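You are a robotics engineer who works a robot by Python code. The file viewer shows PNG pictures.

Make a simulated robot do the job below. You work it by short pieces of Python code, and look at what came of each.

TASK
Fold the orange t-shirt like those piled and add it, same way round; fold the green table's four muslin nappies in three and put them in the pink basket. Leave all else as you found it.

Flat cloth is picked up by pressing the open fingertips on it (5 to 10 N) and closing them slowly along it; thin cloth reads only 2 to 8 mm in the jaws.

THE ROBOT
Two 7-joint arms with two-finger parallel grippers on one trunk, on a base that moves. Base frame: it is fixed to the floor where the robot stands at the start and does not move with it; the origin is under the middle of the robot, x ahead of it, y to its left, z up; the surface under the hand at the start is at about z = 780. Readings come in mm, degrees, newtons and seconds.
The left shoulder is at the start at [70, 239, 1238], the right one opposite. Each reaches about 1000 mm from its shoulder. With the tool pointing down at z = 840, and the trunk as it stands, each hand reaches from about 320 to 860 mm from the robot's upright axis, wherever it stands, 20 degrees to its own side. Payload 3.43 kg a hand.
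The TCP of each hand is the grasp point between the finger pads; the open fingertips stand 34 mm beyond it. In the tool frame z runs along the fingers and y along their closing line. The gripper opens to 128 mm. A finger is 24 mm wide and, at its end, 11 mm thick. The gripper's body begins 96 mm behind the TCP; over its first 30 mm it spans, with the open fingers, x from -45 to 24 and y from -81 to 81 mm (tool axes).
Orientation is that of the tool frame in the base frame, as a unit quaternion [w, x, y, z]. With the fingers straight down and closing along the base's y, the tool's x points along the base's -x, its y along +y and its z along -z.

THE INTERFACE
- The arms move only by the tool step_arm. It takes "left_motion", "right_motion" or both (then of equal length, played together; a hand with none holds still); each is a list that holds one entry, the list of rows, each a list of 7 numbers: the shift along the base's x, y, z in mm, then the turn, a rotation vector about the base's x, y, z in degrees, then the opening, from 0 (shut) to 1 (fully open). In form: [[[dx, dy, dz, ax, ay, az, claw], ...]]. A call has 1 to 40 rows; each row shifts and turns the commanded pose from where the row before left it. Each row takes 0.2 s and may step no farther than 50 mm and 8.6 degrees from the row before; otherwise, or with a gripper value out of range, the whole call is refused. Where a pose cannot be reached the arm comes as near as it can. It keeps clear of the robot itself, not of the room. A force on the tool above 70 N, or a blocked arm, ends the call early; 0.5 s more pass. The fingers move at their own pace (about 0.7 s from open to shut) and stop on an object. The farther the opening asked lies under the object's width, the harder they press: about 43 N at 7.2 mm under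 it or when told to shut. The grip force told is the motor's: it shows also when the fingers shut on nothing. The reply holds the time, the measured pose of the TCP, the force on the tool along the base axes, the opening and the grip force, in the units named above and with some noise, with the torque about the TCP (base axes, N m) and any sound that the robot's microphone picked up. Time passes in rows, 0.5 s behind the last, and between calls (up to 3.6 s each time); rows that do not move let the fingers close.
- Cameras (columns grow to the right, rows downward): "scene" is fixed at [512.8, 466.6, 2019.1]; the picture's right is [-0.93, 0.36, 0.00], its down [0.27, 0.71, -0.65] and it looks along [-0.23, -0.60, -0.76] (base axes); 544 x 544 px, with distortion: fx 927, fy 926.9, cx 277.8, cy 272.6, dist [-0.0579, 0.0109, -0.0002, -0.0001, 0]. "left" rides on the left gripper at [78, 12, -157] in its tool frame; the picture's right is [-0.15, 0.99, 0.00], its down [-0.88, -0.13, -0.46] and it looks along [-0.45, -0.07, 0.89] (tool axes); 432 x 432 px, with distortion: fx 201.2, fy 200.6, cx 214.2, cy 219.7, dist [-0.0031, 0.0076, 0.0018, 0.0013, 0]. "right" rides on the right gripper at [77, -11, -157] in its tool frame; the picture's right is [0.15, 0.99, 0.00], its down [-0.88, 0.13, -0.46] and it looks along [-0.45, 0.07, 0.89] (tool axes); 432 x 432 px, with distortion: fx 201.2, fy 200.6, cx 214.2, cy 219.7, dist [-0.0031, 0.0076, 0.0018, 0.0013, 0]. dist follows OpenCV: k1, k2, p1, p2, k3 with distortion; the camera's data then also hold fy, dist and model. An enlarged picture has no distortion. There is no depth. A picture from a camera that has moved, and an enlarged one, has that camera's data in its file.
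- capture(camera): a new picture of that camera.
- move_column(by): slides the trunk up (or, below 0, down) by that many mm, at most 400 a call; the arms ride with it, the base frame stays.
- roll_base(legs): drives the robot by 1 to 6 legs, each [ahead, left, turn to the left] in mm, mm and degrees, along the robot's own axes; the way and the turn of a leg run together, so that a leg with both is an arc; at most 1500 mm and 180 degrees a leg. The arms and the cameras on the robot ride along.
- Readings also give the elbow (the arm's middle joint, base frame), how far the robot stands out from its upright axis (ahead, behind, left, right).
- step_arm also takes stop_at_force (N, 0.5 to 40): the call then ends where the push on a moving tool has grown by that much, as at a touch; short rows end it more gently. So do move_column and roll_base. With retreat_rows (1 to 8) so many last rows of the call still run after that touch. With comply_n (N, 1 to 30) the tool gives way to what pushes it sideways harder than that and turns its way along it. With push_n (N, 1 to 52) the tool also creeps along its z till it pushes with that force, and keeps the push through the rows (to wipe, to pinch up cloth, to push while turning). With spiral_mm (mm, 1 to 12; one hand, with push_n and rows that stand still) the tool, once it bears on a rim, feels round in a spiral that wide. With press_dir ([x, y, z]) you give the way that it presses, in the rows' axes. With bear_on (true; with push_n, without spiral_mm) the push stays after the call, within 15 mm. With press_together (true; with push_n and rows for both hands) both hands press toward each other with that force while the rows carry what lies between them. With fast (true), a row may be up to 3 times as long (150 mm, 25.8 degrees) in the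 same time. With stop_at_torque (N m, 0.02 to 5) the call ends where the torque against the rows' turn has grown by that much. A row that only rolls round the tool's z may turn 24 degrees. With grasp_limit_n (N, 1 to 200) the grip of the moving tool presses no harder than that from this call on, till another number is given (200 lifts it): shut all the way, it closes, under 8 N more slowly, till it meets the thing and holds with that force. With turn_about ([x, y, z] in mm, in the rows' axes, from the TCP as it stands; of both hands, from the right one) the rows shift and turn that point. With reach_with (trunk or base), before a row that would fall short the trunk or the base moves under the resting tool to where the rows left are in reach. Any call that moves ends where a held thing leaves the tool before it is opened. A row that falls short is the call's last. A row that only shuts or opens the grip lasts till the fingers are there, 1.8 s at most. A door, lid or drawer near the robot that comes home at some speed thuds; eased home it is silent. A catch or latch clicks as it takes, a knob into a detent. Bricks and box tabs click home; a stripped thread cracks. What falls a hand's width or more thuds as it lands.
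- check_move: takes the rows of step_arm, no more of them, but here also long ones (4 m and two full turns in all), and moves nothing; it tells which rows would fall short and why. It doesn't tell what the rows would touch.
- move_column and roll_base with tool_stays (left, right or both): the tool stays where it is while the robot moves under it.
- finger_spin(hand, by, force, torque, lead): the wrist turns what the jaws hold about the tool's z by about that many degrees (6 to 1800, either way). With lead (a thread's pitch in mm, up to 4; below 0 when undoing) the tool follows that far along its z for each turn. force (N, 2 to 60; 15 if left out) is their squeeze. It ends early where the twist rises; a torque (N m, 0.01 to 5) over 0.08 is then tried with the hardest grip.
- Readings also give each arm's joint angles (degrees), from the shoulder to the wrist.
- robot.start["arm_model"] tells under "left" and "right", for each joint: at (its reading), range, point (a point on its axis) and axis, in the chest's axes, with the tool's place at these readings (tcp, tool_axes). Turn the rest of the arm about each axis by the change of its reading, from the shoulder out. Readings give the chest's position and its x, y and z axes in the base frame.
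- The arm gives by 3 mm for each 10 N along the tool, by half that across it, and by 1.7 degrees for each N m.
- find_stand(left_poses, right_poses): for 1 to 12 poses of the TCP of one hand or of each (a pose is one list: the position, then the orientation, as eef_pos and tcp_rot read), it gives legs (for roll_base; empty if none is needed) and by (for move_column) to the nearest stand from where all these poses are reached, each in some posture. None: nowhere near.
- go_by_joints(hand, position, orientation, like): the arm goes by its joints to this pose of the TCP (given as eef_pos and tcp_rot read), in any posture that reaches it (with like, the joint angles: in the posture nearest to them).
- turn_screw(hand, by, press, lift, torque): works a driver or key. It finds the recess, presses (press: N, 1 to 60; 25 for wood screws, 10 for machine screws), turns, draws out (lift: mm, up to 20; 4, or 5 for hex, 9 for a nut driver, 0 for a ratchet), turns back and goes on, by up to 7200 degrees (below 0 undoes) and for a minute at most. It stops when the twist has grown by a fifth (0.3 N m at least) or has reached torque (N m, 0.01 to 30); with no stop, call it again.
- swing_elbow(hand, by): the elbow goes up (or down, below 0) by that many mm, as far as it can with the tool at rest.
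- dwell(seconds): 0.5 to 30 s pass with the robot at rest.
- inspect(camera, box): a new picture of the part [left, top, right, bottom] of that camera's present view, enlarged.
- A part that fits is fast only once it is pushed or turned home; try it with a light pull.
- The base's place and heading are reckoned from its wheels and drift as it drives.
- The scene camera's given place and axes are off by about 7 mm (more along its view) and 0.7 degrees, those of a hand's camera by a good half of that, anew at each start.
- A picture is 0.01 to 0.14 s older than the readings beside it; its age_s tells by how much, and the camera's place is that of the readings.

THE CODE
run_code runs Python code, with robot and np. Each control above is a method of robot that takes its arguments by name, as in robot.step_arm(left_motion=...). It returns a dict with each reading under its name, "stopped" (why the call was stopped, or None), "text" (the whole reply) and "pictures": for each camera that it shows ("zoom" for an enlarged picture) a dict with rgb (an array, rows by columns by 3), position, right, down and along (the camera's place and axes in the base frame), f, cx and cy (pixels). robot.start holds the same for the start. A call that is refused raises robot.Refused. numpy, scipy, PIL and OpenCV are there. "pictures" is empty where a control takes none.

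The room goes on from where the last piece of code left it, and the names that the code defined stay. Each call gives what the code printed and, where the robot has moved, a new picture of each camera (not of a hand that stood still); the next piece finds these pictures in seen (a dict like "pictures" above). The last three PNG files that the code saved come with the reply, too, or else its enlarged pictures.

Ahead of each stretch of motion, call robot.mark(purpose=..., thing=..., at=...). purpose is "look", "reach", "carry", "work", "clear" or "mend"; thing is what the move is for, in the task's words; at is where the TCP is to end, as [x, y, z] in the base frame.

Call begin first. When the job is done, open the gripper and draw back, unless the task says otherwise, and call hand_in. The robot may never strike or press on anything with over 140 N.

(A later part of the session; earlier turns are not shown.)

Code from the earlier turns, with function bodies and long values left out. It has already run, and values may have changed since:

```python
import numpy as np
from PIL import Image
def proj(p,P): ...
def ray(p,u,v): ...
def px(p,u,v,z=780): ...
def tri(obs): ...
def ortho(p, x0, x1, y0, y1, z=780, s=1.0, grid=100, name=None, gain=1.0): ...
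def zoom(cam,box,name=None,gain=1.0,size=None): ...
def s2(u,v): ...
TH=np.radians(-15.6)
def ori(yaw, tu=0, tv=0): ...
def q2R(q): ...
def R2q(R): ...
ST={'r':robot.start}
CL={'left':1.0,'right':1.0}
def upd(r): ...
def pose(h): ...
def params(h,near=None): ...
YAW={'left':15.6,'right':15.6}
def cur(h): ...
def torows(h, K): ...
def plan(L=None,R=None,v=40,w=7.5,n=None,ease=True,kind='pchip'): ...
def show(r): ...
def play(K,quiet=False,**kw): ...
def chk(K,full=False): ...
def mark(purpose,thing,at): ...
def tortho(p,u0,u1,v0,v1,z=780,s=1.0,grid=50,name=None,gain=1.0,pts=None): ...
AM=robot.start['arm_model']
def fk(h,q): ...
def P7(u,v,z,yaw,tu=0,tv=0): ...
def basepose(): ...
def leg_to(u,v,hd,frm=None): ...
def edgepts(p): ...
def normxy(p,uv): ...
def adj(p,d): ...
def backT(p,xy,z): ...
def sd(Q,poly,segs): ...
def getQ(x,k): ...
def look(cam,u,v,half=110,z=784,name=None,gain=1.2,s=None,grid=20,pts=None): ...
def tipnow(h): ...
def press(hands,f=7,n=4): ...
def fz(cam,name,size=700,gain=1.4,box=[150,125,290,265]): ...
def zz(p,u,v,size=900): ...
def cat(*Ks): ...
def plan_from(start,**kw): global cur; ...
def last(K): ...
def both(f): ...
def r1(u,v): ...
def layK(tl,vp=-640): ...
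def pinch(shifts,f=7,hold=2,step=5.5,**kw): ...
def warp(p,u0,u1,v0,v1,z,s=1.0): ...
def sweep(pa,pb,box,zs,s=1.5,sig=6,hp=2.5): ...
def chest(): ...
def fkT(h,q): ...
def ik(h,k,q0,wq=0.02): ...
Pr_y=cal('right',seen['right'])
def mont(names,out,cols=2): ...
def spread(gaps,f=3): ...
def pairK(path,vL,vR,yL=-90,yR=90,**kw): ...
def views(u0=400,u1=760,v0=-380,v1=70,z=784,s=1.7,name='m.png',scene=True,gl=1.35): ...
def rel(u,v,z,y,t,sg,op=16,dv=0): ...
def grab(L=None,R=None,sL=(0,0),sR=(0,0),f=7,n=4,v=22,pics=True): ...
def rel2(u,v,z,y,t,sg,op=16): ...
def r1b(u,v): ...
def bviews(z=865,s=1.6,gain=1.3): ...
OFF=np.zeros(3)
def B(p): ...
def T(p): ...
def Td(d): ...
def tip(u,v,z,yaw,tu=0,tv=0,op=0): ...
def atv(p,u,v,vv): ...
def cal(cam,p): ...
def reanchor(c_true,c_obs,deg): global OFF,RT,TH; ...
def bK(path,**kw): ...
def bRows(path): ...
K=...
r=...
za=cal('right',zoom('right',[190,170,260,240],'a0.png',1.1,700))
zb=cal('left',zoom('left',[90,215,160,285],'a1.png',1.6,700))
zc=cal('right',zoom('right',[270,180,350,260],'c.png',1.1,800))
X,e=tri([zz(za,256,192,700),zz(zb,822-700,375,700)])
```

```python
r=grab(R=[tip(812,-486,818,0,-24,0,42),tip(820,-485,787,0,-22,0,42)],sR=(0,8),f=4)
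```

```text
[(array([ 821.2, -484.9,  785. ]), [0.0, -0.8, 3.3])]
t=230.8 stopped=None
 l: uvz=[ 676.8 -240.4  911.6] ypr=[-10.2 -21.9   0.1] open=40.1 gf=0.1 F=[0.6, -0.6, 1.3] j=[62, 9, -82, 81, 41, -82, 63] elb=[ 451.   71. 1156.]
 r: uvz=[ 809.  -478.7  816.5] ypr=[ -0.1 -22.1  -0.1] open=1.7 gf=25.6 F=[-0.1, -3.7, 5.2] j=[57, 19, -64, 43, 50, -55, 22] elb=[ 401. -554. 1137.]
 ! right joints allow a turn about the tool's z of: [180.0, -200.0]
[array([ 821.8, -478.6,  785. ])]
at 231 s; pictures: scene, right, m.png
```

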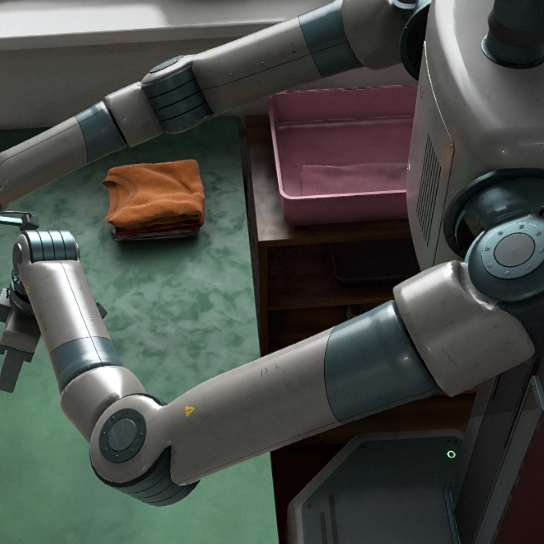

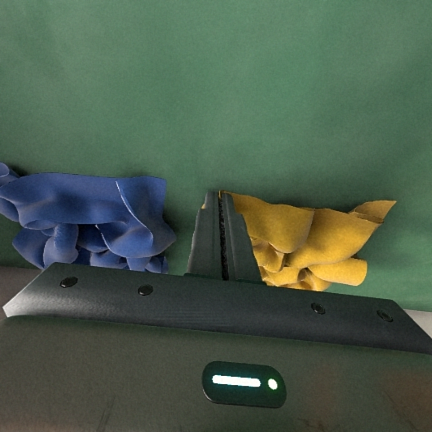

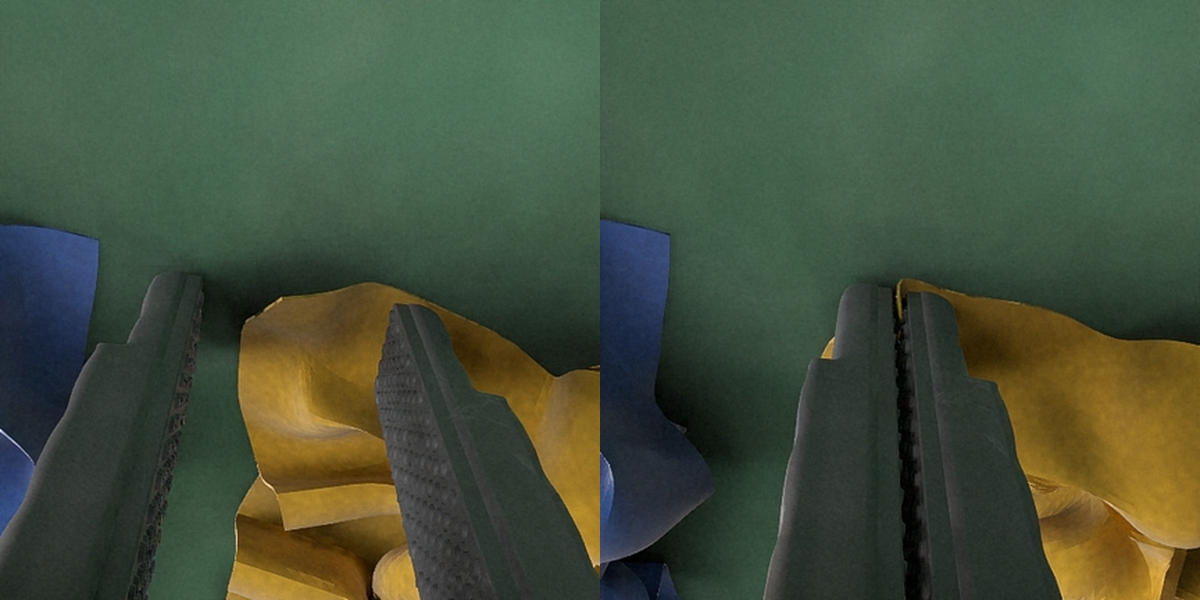

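```python
print(YAW,CL)
print(tipnow('left'),tipnow('right'),basepose())
```

```text
{'left': np.float64(-10.179263028119946), 'right': np.float64(-0.09864780164193086)} {'left': 0.3125, 'right': 0.0}
[ 689.54253438 -240.50069096  880.06157538] [ 821.76985207 -478.61910149  784.99863677] [ -11.05092272 -188.92399965   -1.9       ]
at 231 s; pictures: none, as the robot has not moved
```

```python
for c in ('scene','left','right'):
    p=robot.capture(camera=c)['pictures'][c]
    Image.fromarray(p['rgb']).resize((700,700),Image.LANCZOS).save(c+'.png')
mont(['left.png','right.png'],'m.png')
```

```text
at 231 s; pictures: scene.png, m.png
```

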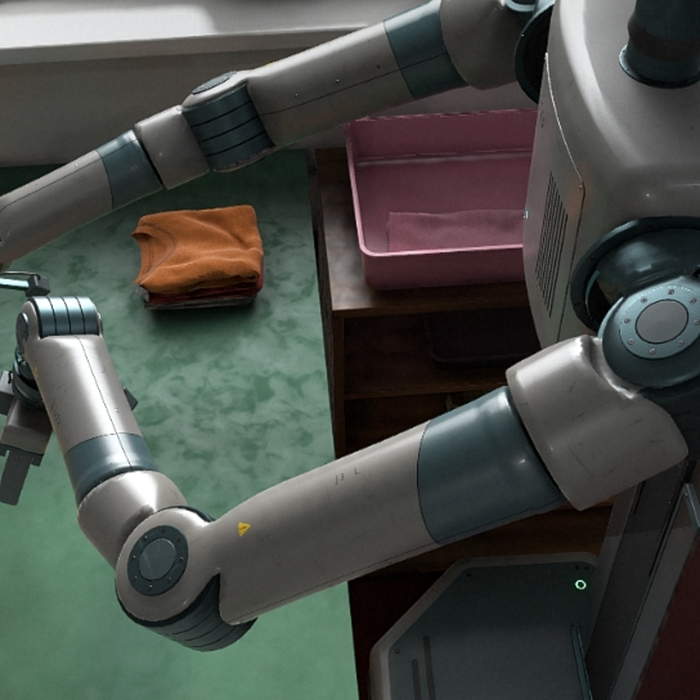

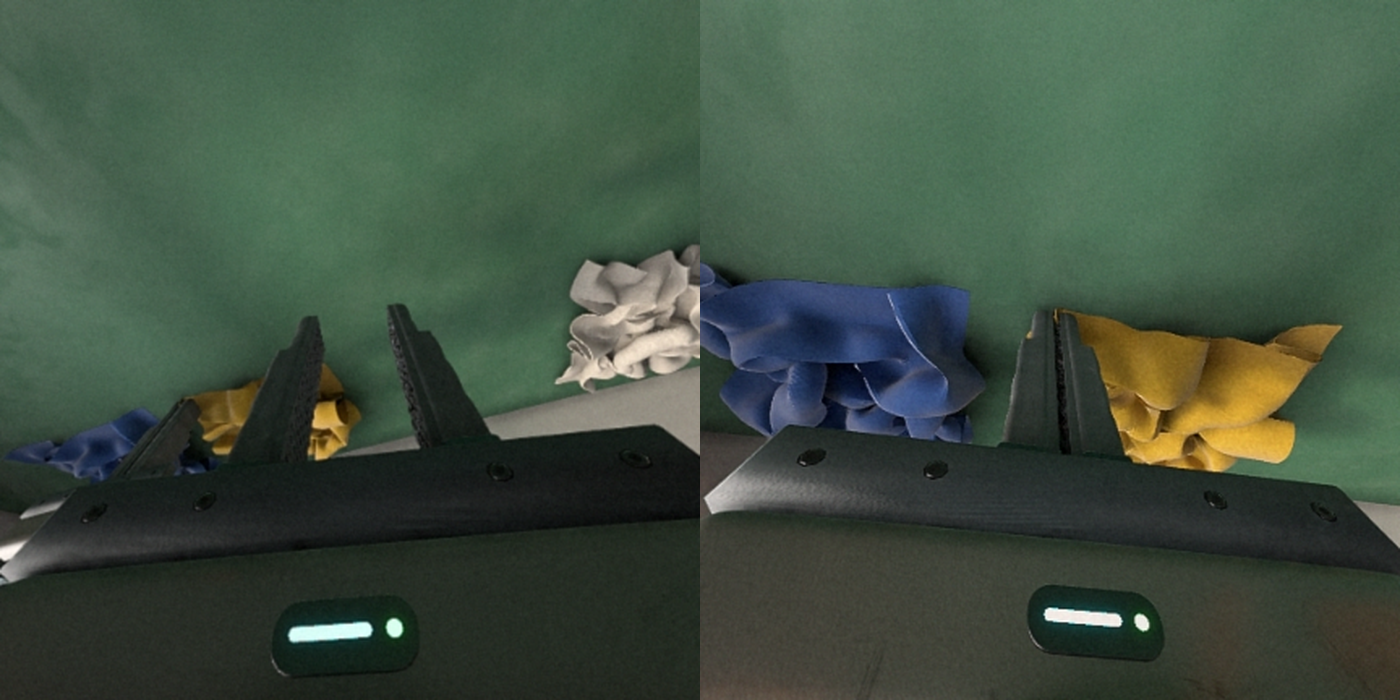

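```python
zp=zoom('right',[190,160,432,320],'a.png',1.3,1100)
zp2,I=look('right',850,-380,130,784,'b.png',1.2)
print(robot.dwell(seconds=0.5)['text'] if False else '')
show(ST['r'])
```

```text
t=230.8 stopped=None
 l: uvz=[ 676.8 -240.4  911.6] ypr=[-10.2 -21.9   0.1] open=40.1 gf=0.1 F=[0.6, -0.6, 1.3] j=[62, 9, -82, 81, 41, -82, 63] elb=[ 451.   71. 1156.]
 r: uvz=[ 809.  -478.7  816.5] ypr=[ -0.1 -22.1  -0.1] open=1.7 gf=25.6 F=[-0.1, -3.7, 5.2] j=[57, 19, -64, 43, 50, -55, 22] elb=[ 401. -554. 1137.]
 ! right joints allow a turn about the tool's z of: [180.0, -200.0]
at 231 s; pictures: a.png, b.png
```

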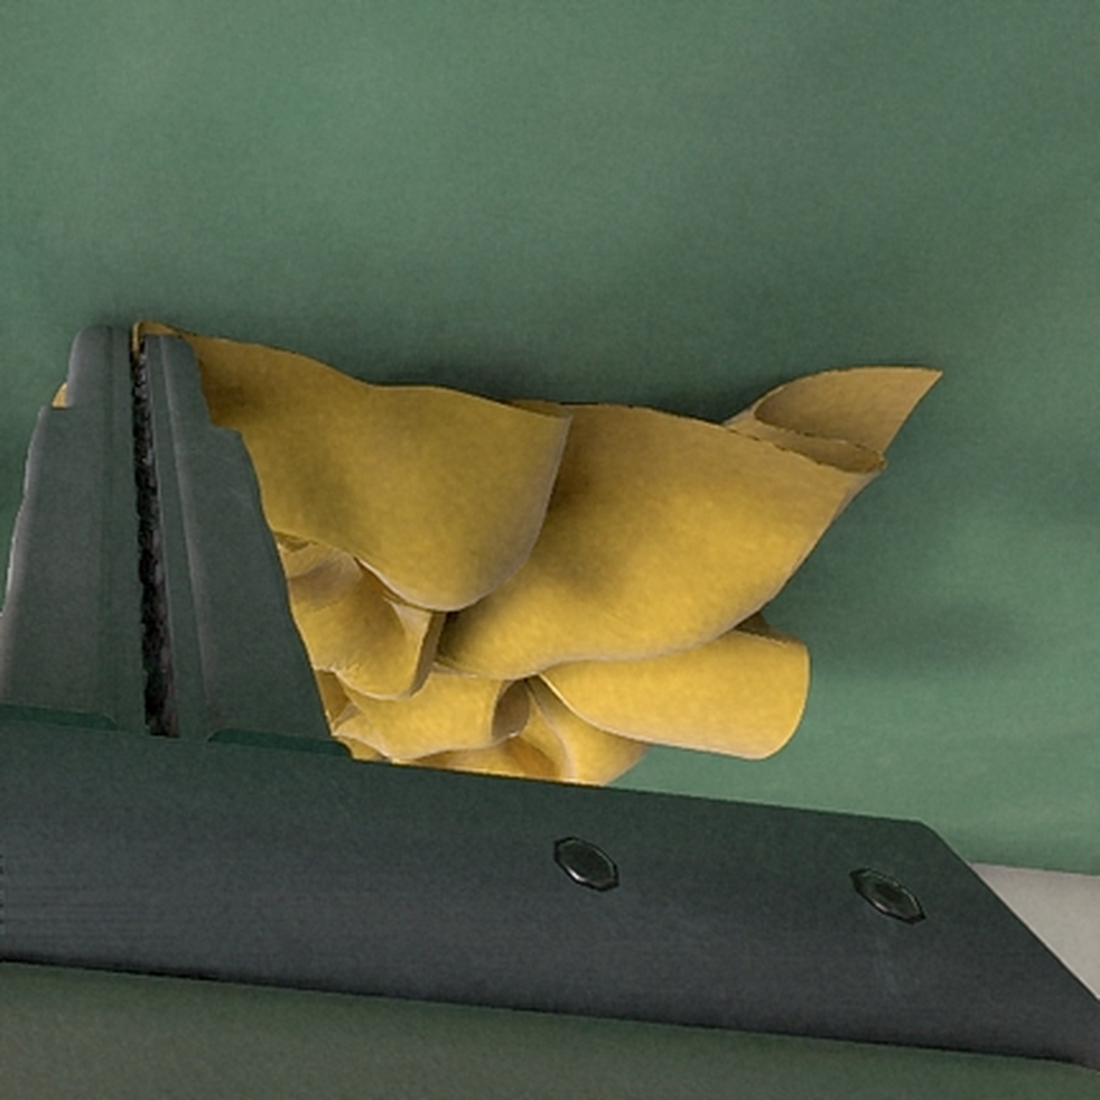

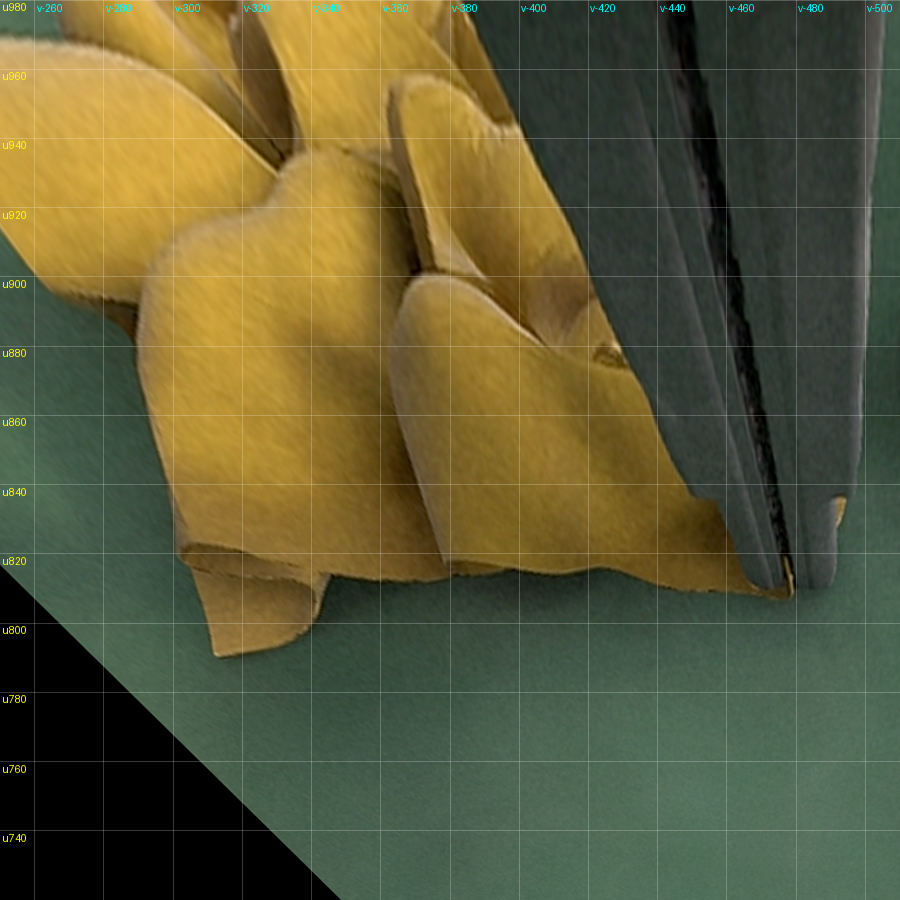

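```python
mark('work','yellow nappy',tip(600,-525,825,0,-10)[:3])
K=plan(R=[tip(817,-480,800,0,-22),tip(740,-492,822,0,-18),tip(600,-525,825,0,-10)],v=32)
chk(K)
r=play(K)
mont(views(520,1000,-620,-180,784,1.4,scene=False),'m.png')
```

```text
check 9 rows: every row is in reach
t=233.2 stopped=None
 l: uvz=[ 677.2 -240.2  911.3] ypr=[-10.2 -21.9   0.1] open=40.1 gf=0.1 F=[0.7, -0.2, 1.3] j=[62, 9, -82, 80, 41, -82, 63] elb=[ 451.   72. 1156.]
 r: uvz=[ 593.9 -523.4  857.4] ypr=[ 0.  -9.9  0. ] open=1.7 gf=25.7 F=[0.9, -0.5, 0.4] j=[45, 45, -63, 95, 53, -78, 43] elb=[ 280. -722. 1137.]
 ! right joints allow a turn about the tool's z of: [200.0, -230.0]
at 233 s; pictures: scene, right, m.png
```

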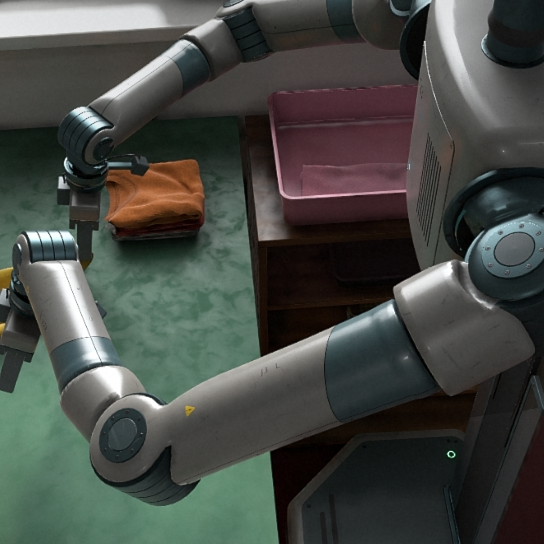

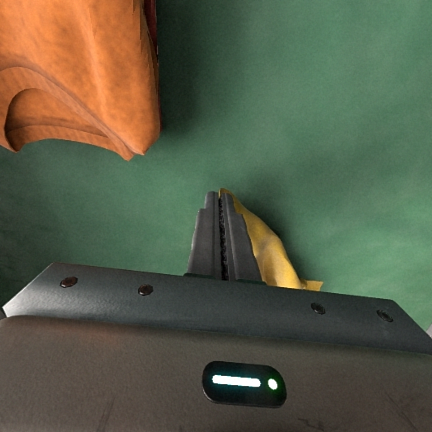

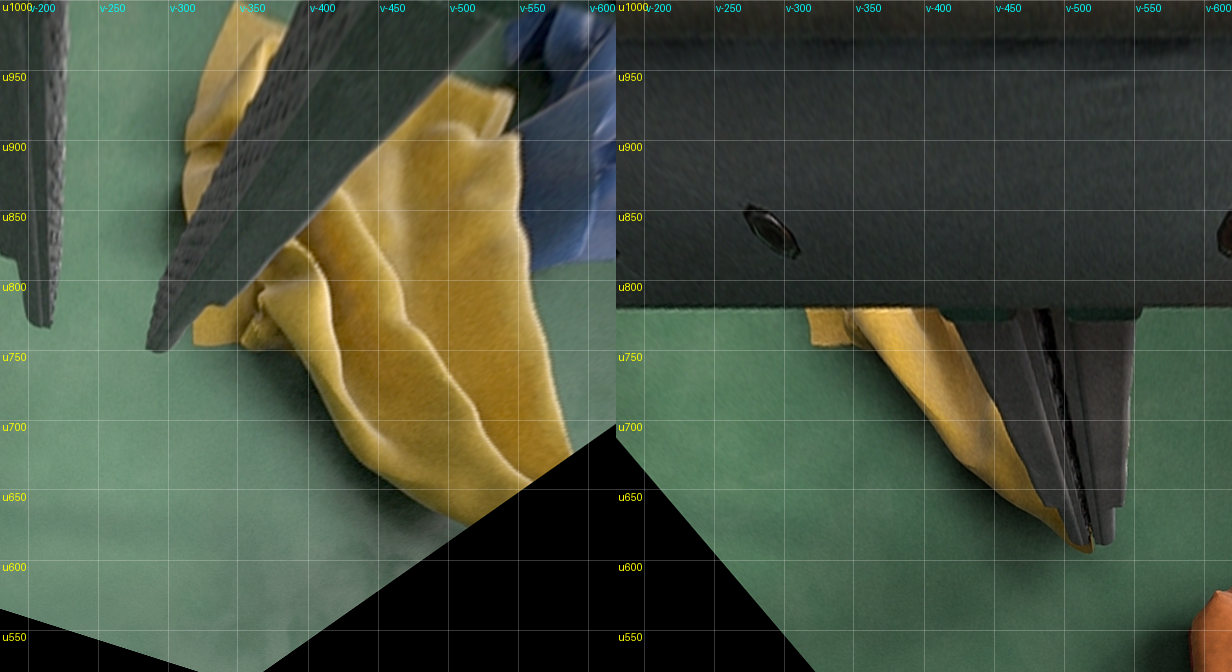

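```python
zl,I=look('left',780,-345,70,782,'a.png',1.4,s=5,grid=10)
zr,I=look('right',780,-345,70,782,'b.png',1.2,s=5,grid=10)
Image.fromarray(zl['rgb']).resize((700,int(700*zl['rgb'].shape[0]/zl['rgb'].shape[1]))).save('c.png')
Image.fromarray(zr['rgb']).resize((700,int(700*zr['rgb'].shape[0]/zr['rgb'].shape[1]))).save('d.png')
mont(['a.png','b.png','c.png','d.png'],'m.png')
```

```text
at 233 s; pictures: m.png
```

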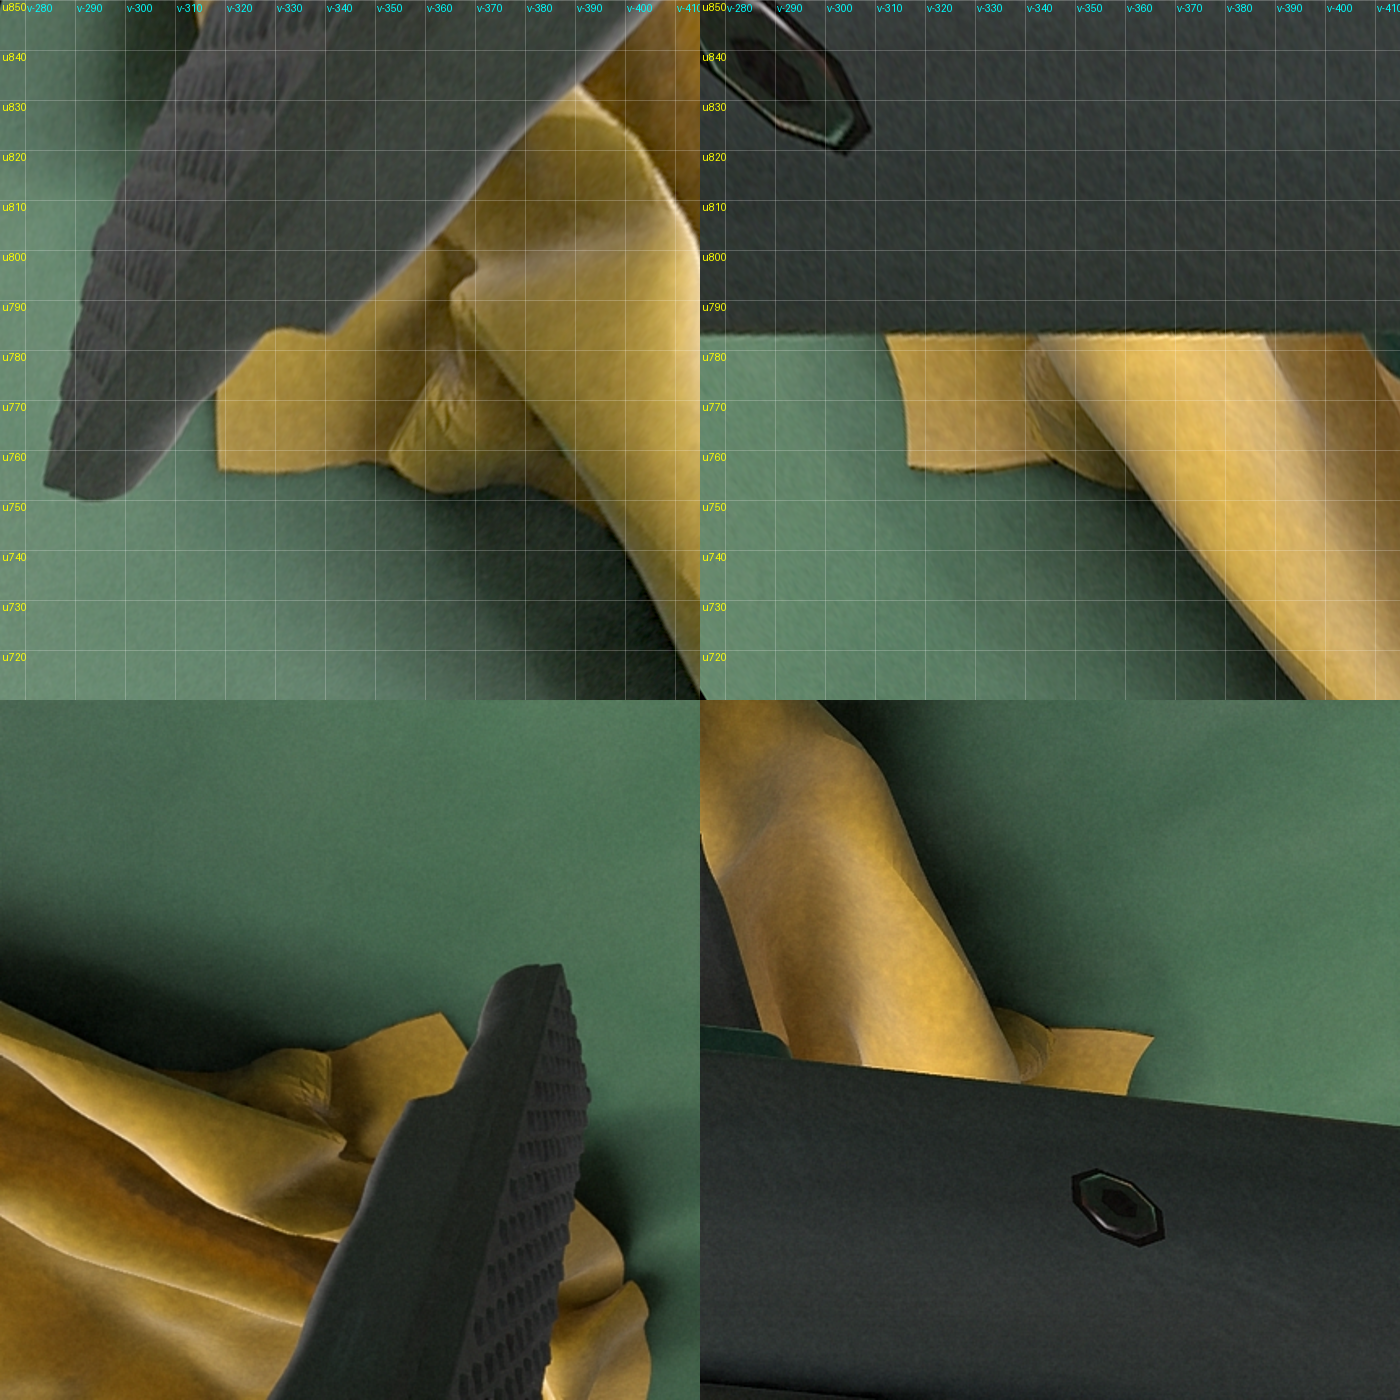

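```python
print(ST['r']['chest position'] if 'chest position' in ST['r'] else [k for k in ST['r'].keys()])
for yaw,t in ((-8,14),(-8,16),(-8,18),(-8,20),(0,18),(0,20)):
    k=tip(772,-328,781,yaw,-t*np.cos(np.radians(yaw)),-t*np.sin(np.radians(yaw)),32)
    q,e=ik('left',k,ST['r']['left_joint angles']); print(yaw,t,q.round(),round(e,1))
print(fkT('left',ST['r']['left_joint angles'])[2].round())
```

```text
[-52.3, -180.7, 1353.7]
-8 14 [ 62. -21. -73.  10.  51. -52.  31.] 20.3
-8 16 [ 62. -21. -74.  10.  50. -51.  32.] 15.8
-8 18 [ 62. -21. -75.  10.  49. -50.  33.] 11.5
-8 20 [ 61. -21. -75.  10.  48. -49.  34.] 7.2
0 18 [ 62. -22. -76.  10.  47. -51.  43.] 14.7
0 20 [ 61. -22. -77.  10.  46. -50.  45.] 10.9
[[  68.  -28. 1354.]
 [  71.   48. 1354.]
 [ 184.   65. 1294.]
 [ 452.   72. 1156.]
 [ 513.  -21. 1138.]
 [ 586. -238. 1133.]
 [ 606. -238. 1082.]]
at 233 s; pictures: none, as the robot has not moved
```

```python
mark('reach','yellow nappy',tip(772,-328,781,-5,-12,1)[:3])
leg=leg_to(-5,-255,-9); print(leg)
r=upd(robot.roll_base(legs=[leg],tool_stays='both')); show(r); print(basepose())
k=tip(772,-328,781,-5,-12,1,32)
q,e=ik('left',k,ST['r']['left_joint angles']); print(q.round(),round(e,1))
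K=plan(L=[tip(735,-290,862,-7,-16,1,34),tip(762,-322,828,-5,-13,1,32)],v=32)
chk(K)
```

```text
[12.307147028323001, -65.24433912741989, -7.1]
t=235.6 stopped=None
 l: uvz=[ 676.6 -241.8  911.6] ypr=[-10.5 -21.9   0.3] open=40.1 gf=0.1 F=[0.4, -0.8, 1.7] j=[59, 27, -79, 95, 41, -83, 66] elb=[ 471.   78. 1156.]
 r: uvz=[ 592.2 -524.9  857.7] ypr=[-0.2 -9.8 -0.1] open=1.7 gf=26.1 F=[0.2, -1.2, 0.1] j=[49, 30, -68, 92, 49, -83, 45] elb=[ 288. -741. 1112.]
[  -6.73270653 -256.45023906   -9.7       ]
[ 60.   2. -74.  39.  51. -67.  44.] 0.0
check 5 rows: every row is in reach
at 236 s; pictures: scene
```

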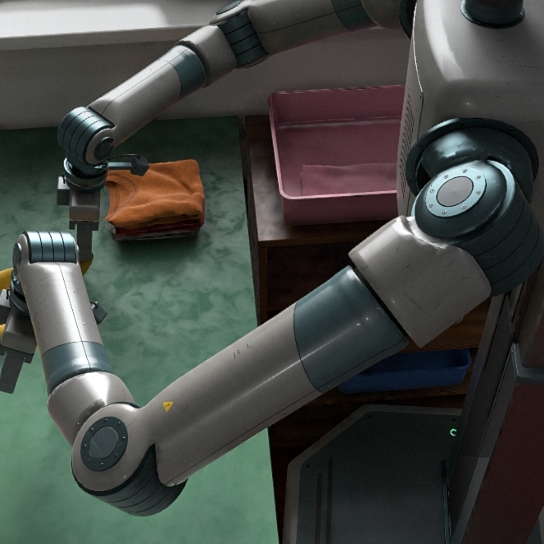

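```python
zl0,_=look('left',780,-345,70,782,None)
K=plan(L=[tip(735,-290,862,-7,-15,1,34),tip(765,-322,825,-4,-10,1,32)],v=32)
r=play(K)
zl1,I=look('left',775,-330,60,783,'a.png',1.4,s=6,grid=10)
fz('left','b.png',720,1.4)
I0=tortho(zl0,715,835,-390,-270,z=783,s=6,grid=10,name='c.png',gain=1.4)
mont(['a.png','b.png','c.png'],'m.png')
```

```text
t=237.2 stopped=None
 l: uvz=[ 758.4 -322.2  858.3] ypr=[ -3.8 -10.    0.8] open=33.0 gf=0.0 F=[0.2, 0.3, 0.4] j=[62, 7, -74, 50, 53, -74, 50] elb=[ 485.  -75. 1160.]
 r: uvz=[ 592.  -524.9  857.8] ypr=[-0.2 -9.8 -0.1] open=1.7 gf=25.7 F=[0.3, -0.9, 0.1] j=[49, 31, -68, 92, 49, -83, 45] elb=[ 288. -741. 1112.]
 ! left joints allow a turn about the tool's z of: [220.0, -150.0]
at 237 s; pictures: scene, left, m.png
```

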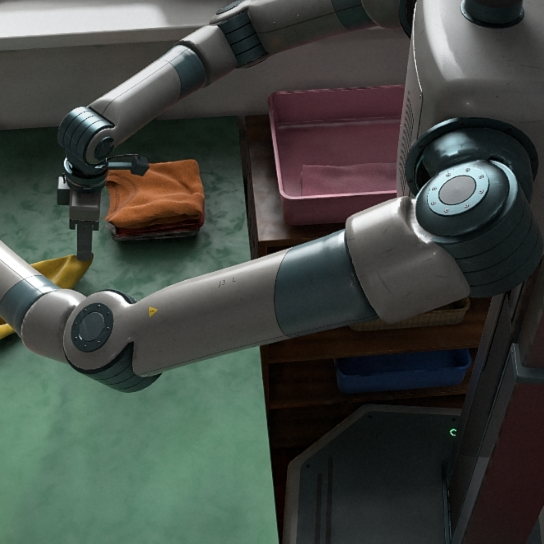

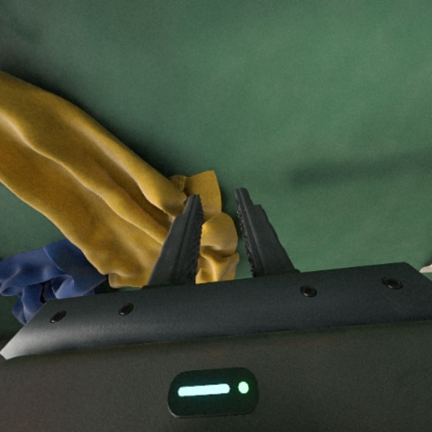

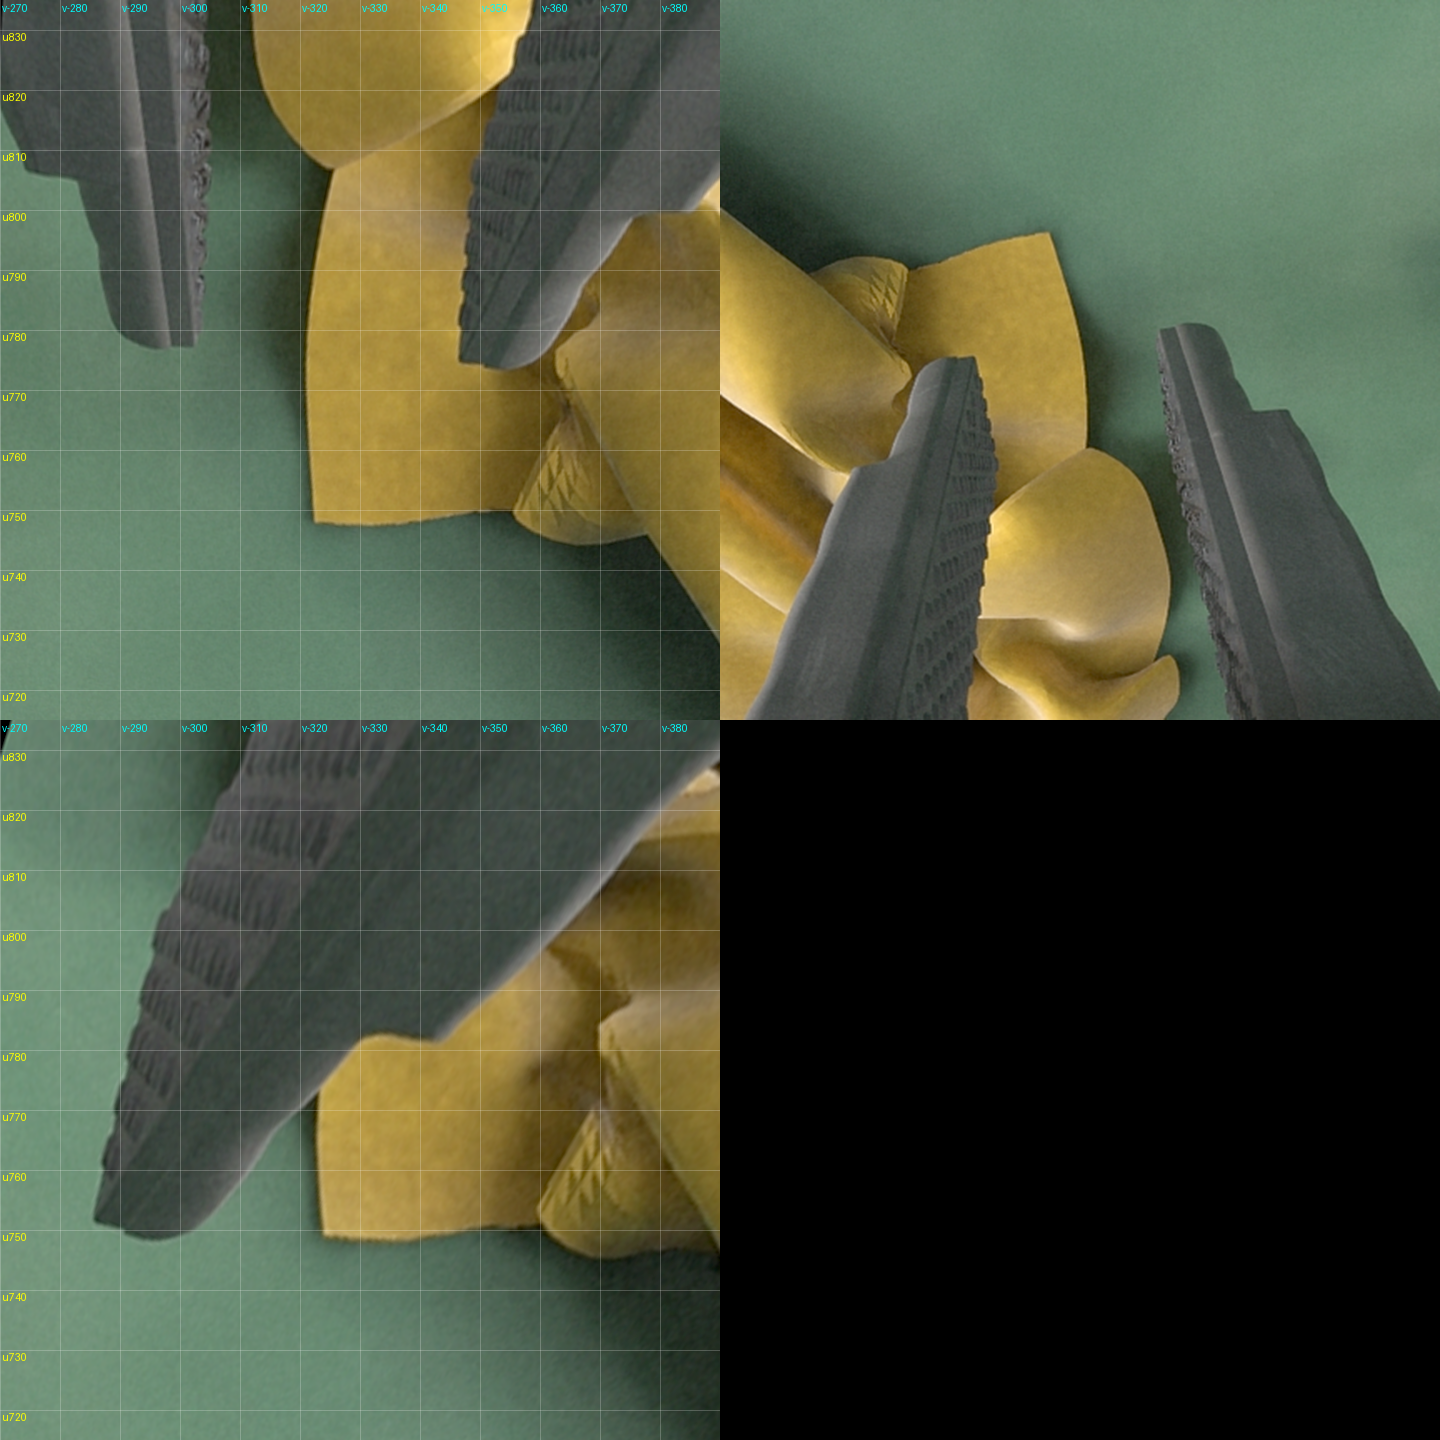

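```python
reanchor((756.5,-317.5),(748,-322),-0.3); print(basepose(), tipnow('left'), tipnow('right'))
r=grab(L=[tip(774,-326.5,802,-2,-9,0,31),tip(774,-326.5,786,-2,-8,0,31)],sL=(0,-13),f=5)
```

```text
[   1.33824885 -255.93028668   -9.4       ] [ 772.84528411 -318.09773723  824.82023195] [ 607.39179201 -521.17390662  824.29938617]
[(array([ 775.2, -327. ,  783. ]), [0.7, -0.3, 2.4])]
t=241.8 stopped=None
 l: uvz=[ 771.9 -338.2  816.7] ypr=[-2.  -7.8 -0. ] open=0.7 gf=25.1 F=[0.7, 2.3, 4.1] j=[62, -3, -72, 29, 54, -68, 42] elb=[ 477. -146. 1161.]
 r: uvz=[ 601.6 -521.4  857.6] ypr=[ 0.1 -9.8 -0.1] open=1.7 gf=26.2 F=[0.3, -0.9, 0.4] j=[49, 30, -68, 92, 49, -83, 45] elb=[ 299. -739. 1112.]
 ! left joints allow a turn about the tool's z of: [210.0, -130.0]
[array([ 776.6, -338.1,  783. ])]
at 242 s; pictures: scene, left, m.png
```

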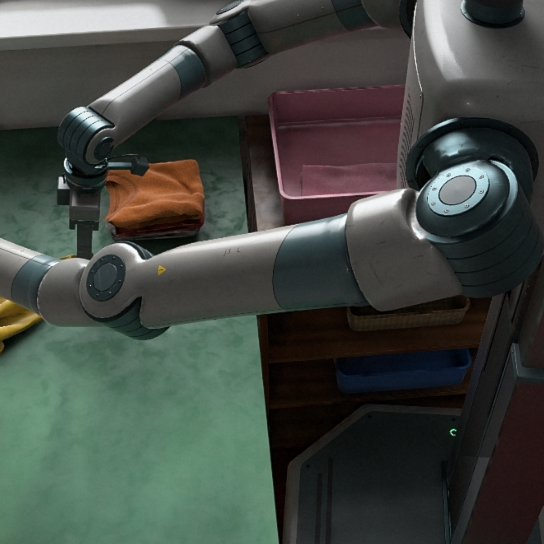

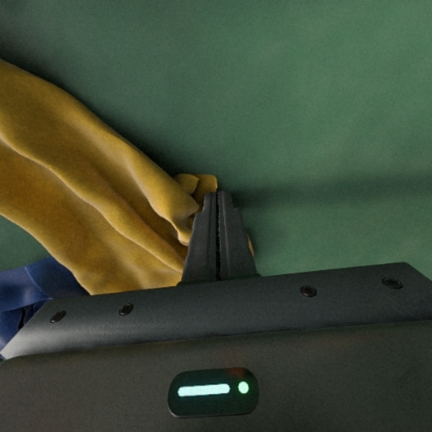

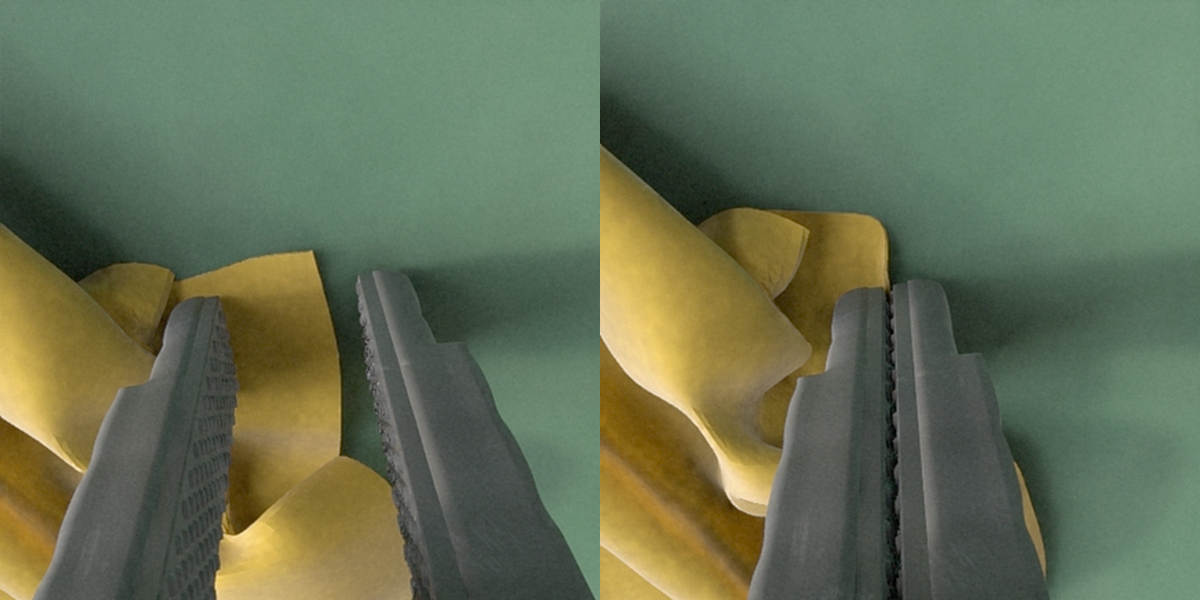

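```python
zoom('left',[180,160,255,235],'a.png',1.5,900)
print(ST['r']['left_opening'])
```

```text
0.7
at 242 s; pictures: a.png
```

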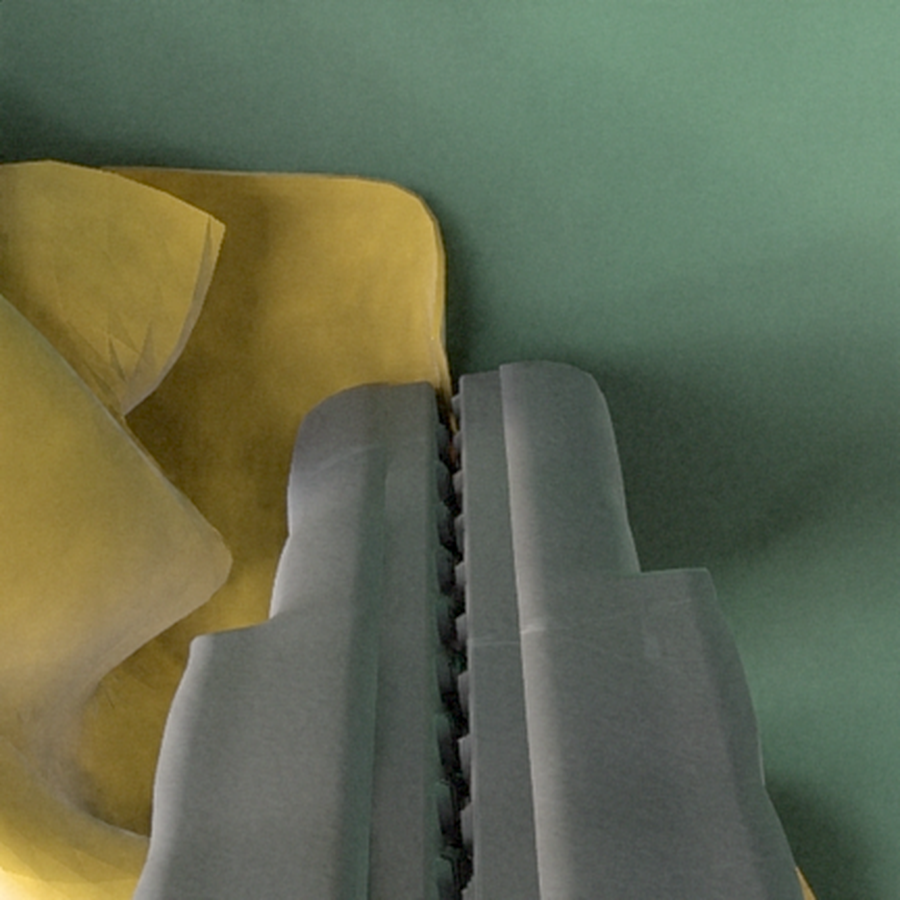

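```python
mark('work','yellow nappy',tip(430,-290,1150,0,10)[:3])
K1=plan(L=[tip(772,-335,805,-2,-8),tip(700,-270,880,-2,-5),tip(620,-205,950,0,0)],R=[tip(606,-521,835,0,-10),tip(602,-510,890,0,-5),tip(600,-485,950,0,0)],v=34)
K2=plan_from(last(K1),L=[tip(520,-165,1060,0,6),tip(420,-145,1150,0,14)],R=[tip(520,-455,1060,0,6),tip(420,-435,1150,0,14)],v=40)
chk(cat(K1,K2))
r=play(K1)
fz('left','a.png',600,1.4); fz('right','b.png',600,1.0); mont(['a.png','b.png'],'m.png')
```

```text
check 19 rows: every row is in reach
t=245.1 stopped=None
 l: uvz=[ 619.1 -206.8  982.7] ypr=[-0.2 -0.   0.3] open=0.7 gf=25.0 F=[0.1, 0.2, 0.2] j=[60, 30, -67, 100, 65, -100, 71] elb=[ 479.  102. 1172.]
 r: uvz=[ 600.2 -485.4  983.2] ypr=[0.2 0.3 0. ] open=1.7 gf=26.8 F=[0.6, 0.5, -0.2] j=[60, 26, -63, 93, 63, -103, 49] elb=[ 356. -715. 1164.]
 ! left joints allow a turn about the tool's z of: [250.0, -110.0]
 ! right joints allow a turn about the tool's z of: [130.0, -220.0]
at 245 s; pictures: scene, right, left, m.png
```

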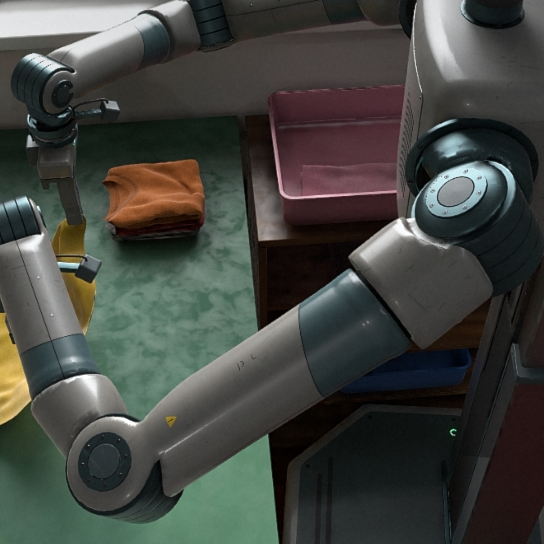

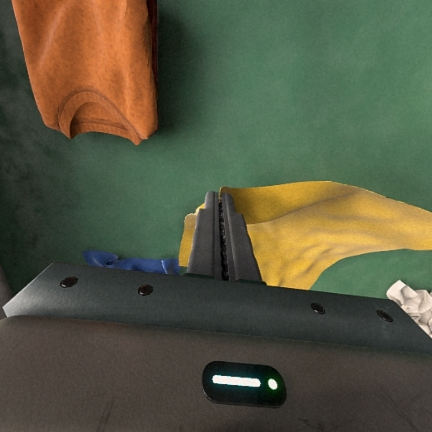

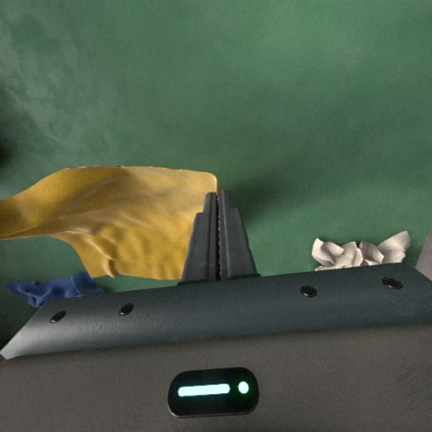

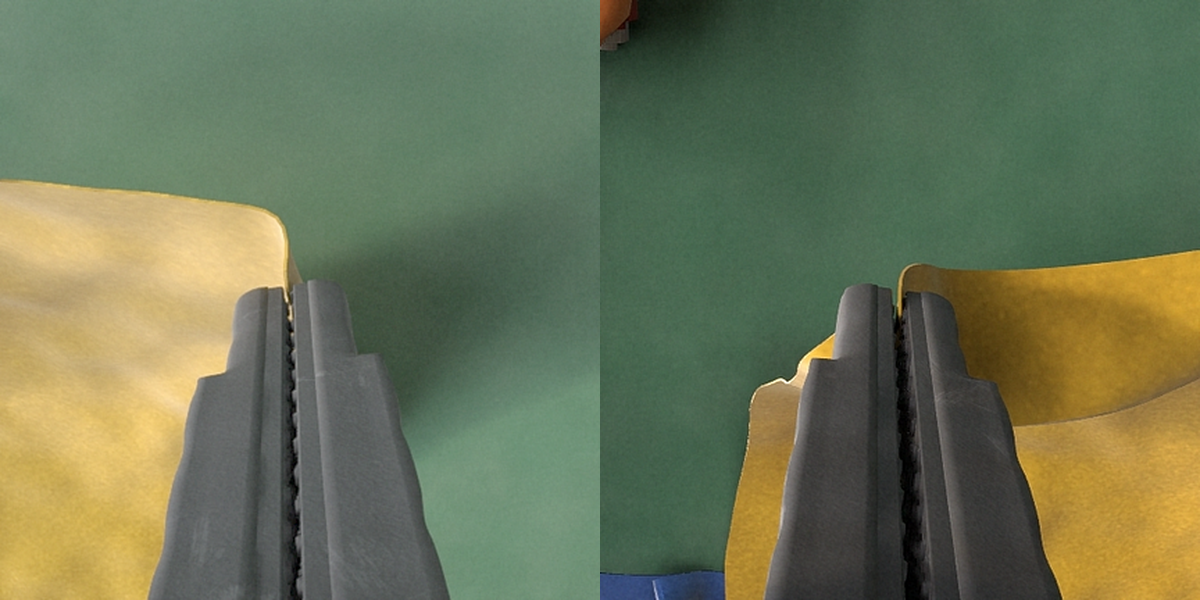

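```python
print(np.array(AM['left']['range']).tolist())
for t in (0,7,14):
  for h,v in (('left',-140),('right',-440)):
    q,e=ik(h,tip(420,v,1150,0,t),ST['r'][h+'_joint angles']); print(h,t,q.round(),round(e,1))
K2=plan(L=[tip(520,-165,1060,0,3),tip(420,-143,1150,0,6)],R=[tip(520,-455,1060,0,3),tip(420,-437,1150,0,6)],v=40)
chk(K2)
```

```text
[[-66.0, 170.0], [-23.0, 147.0], [-147.0, 147.0], [2.0, 144.0], [-164.0, 164.0], [-115.0, 115.0], [-172.0, 172.0]]
left 0 [  79.   40.  -62.  140.  101. -110.  109.] 0.0
right 0 [  76.   29.  -60.  130.   95. -115.   89.] 0.0
left 7 [  78.   41.  -62.  135.  105. -109.  105.] 0.0
right 7 [  76.   29.  -62.  124.  100. -115.   86.] 0.0
left 14 [  77.   41.  -62.  130.  109. -109.  102.] 0.0
right 14 [  77.   28.  -64.  118.  104. -115.   84.] 0.0
check 9 rows: every row is in reach
at 245 s; pictures: scene
```

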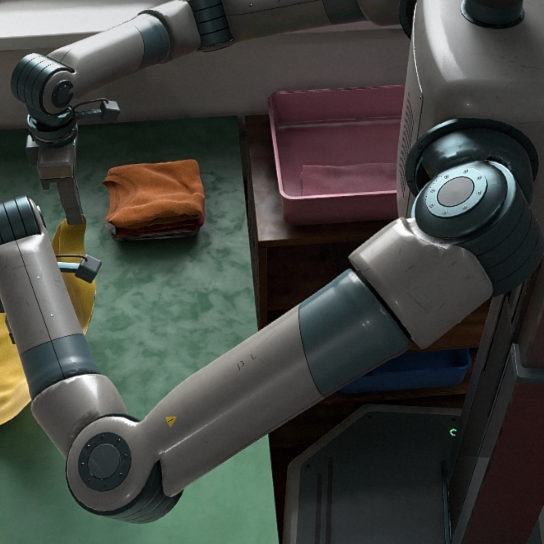

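```python
K2=plan(L=[tip(520,-165,1060,0,5),tip(420,-143,1150,0,10)],R=[tip(520,-455,1060,0,5),tip(420,-437,1150,0,10)],v=40)
r=play(K2,quiet=True)
r=spread([298,302,306,310,314,318,322],f=3)
zoom('scene',[0,100,330,430],'a.png',1.2,900)
```

```text
t=249.3 stopped=None
 l: uvz=[ 425.2 -129.4 1183.6] ypr=[0.2 9.8 0. ] open=1.0 gf=25.7 F=[-1.4, -2.2, -0.7] j=[86, 46, -73, 134, 108, -101, 100] elb=[ 475.  200. 1343.]
 r: uvz=[ 426.  -449.8 1184.4] ypr=[-0.3  9.9 -0.4] open=1.7 gf=26.0 F=[1.2, 3.5, -0.5] j=[90, 34, -79, 122, 106, -100, 81] elb=[ 368. -771. 1363.]
 ! left joints allow a turn about the tool's z of: [270.0, -70.0]
 ! right joints allow a turn about the tool's z of: [120.0, -250.0]
gap 320.4354718912184
at 249 s; pictures: scene, right, left, a.png
```

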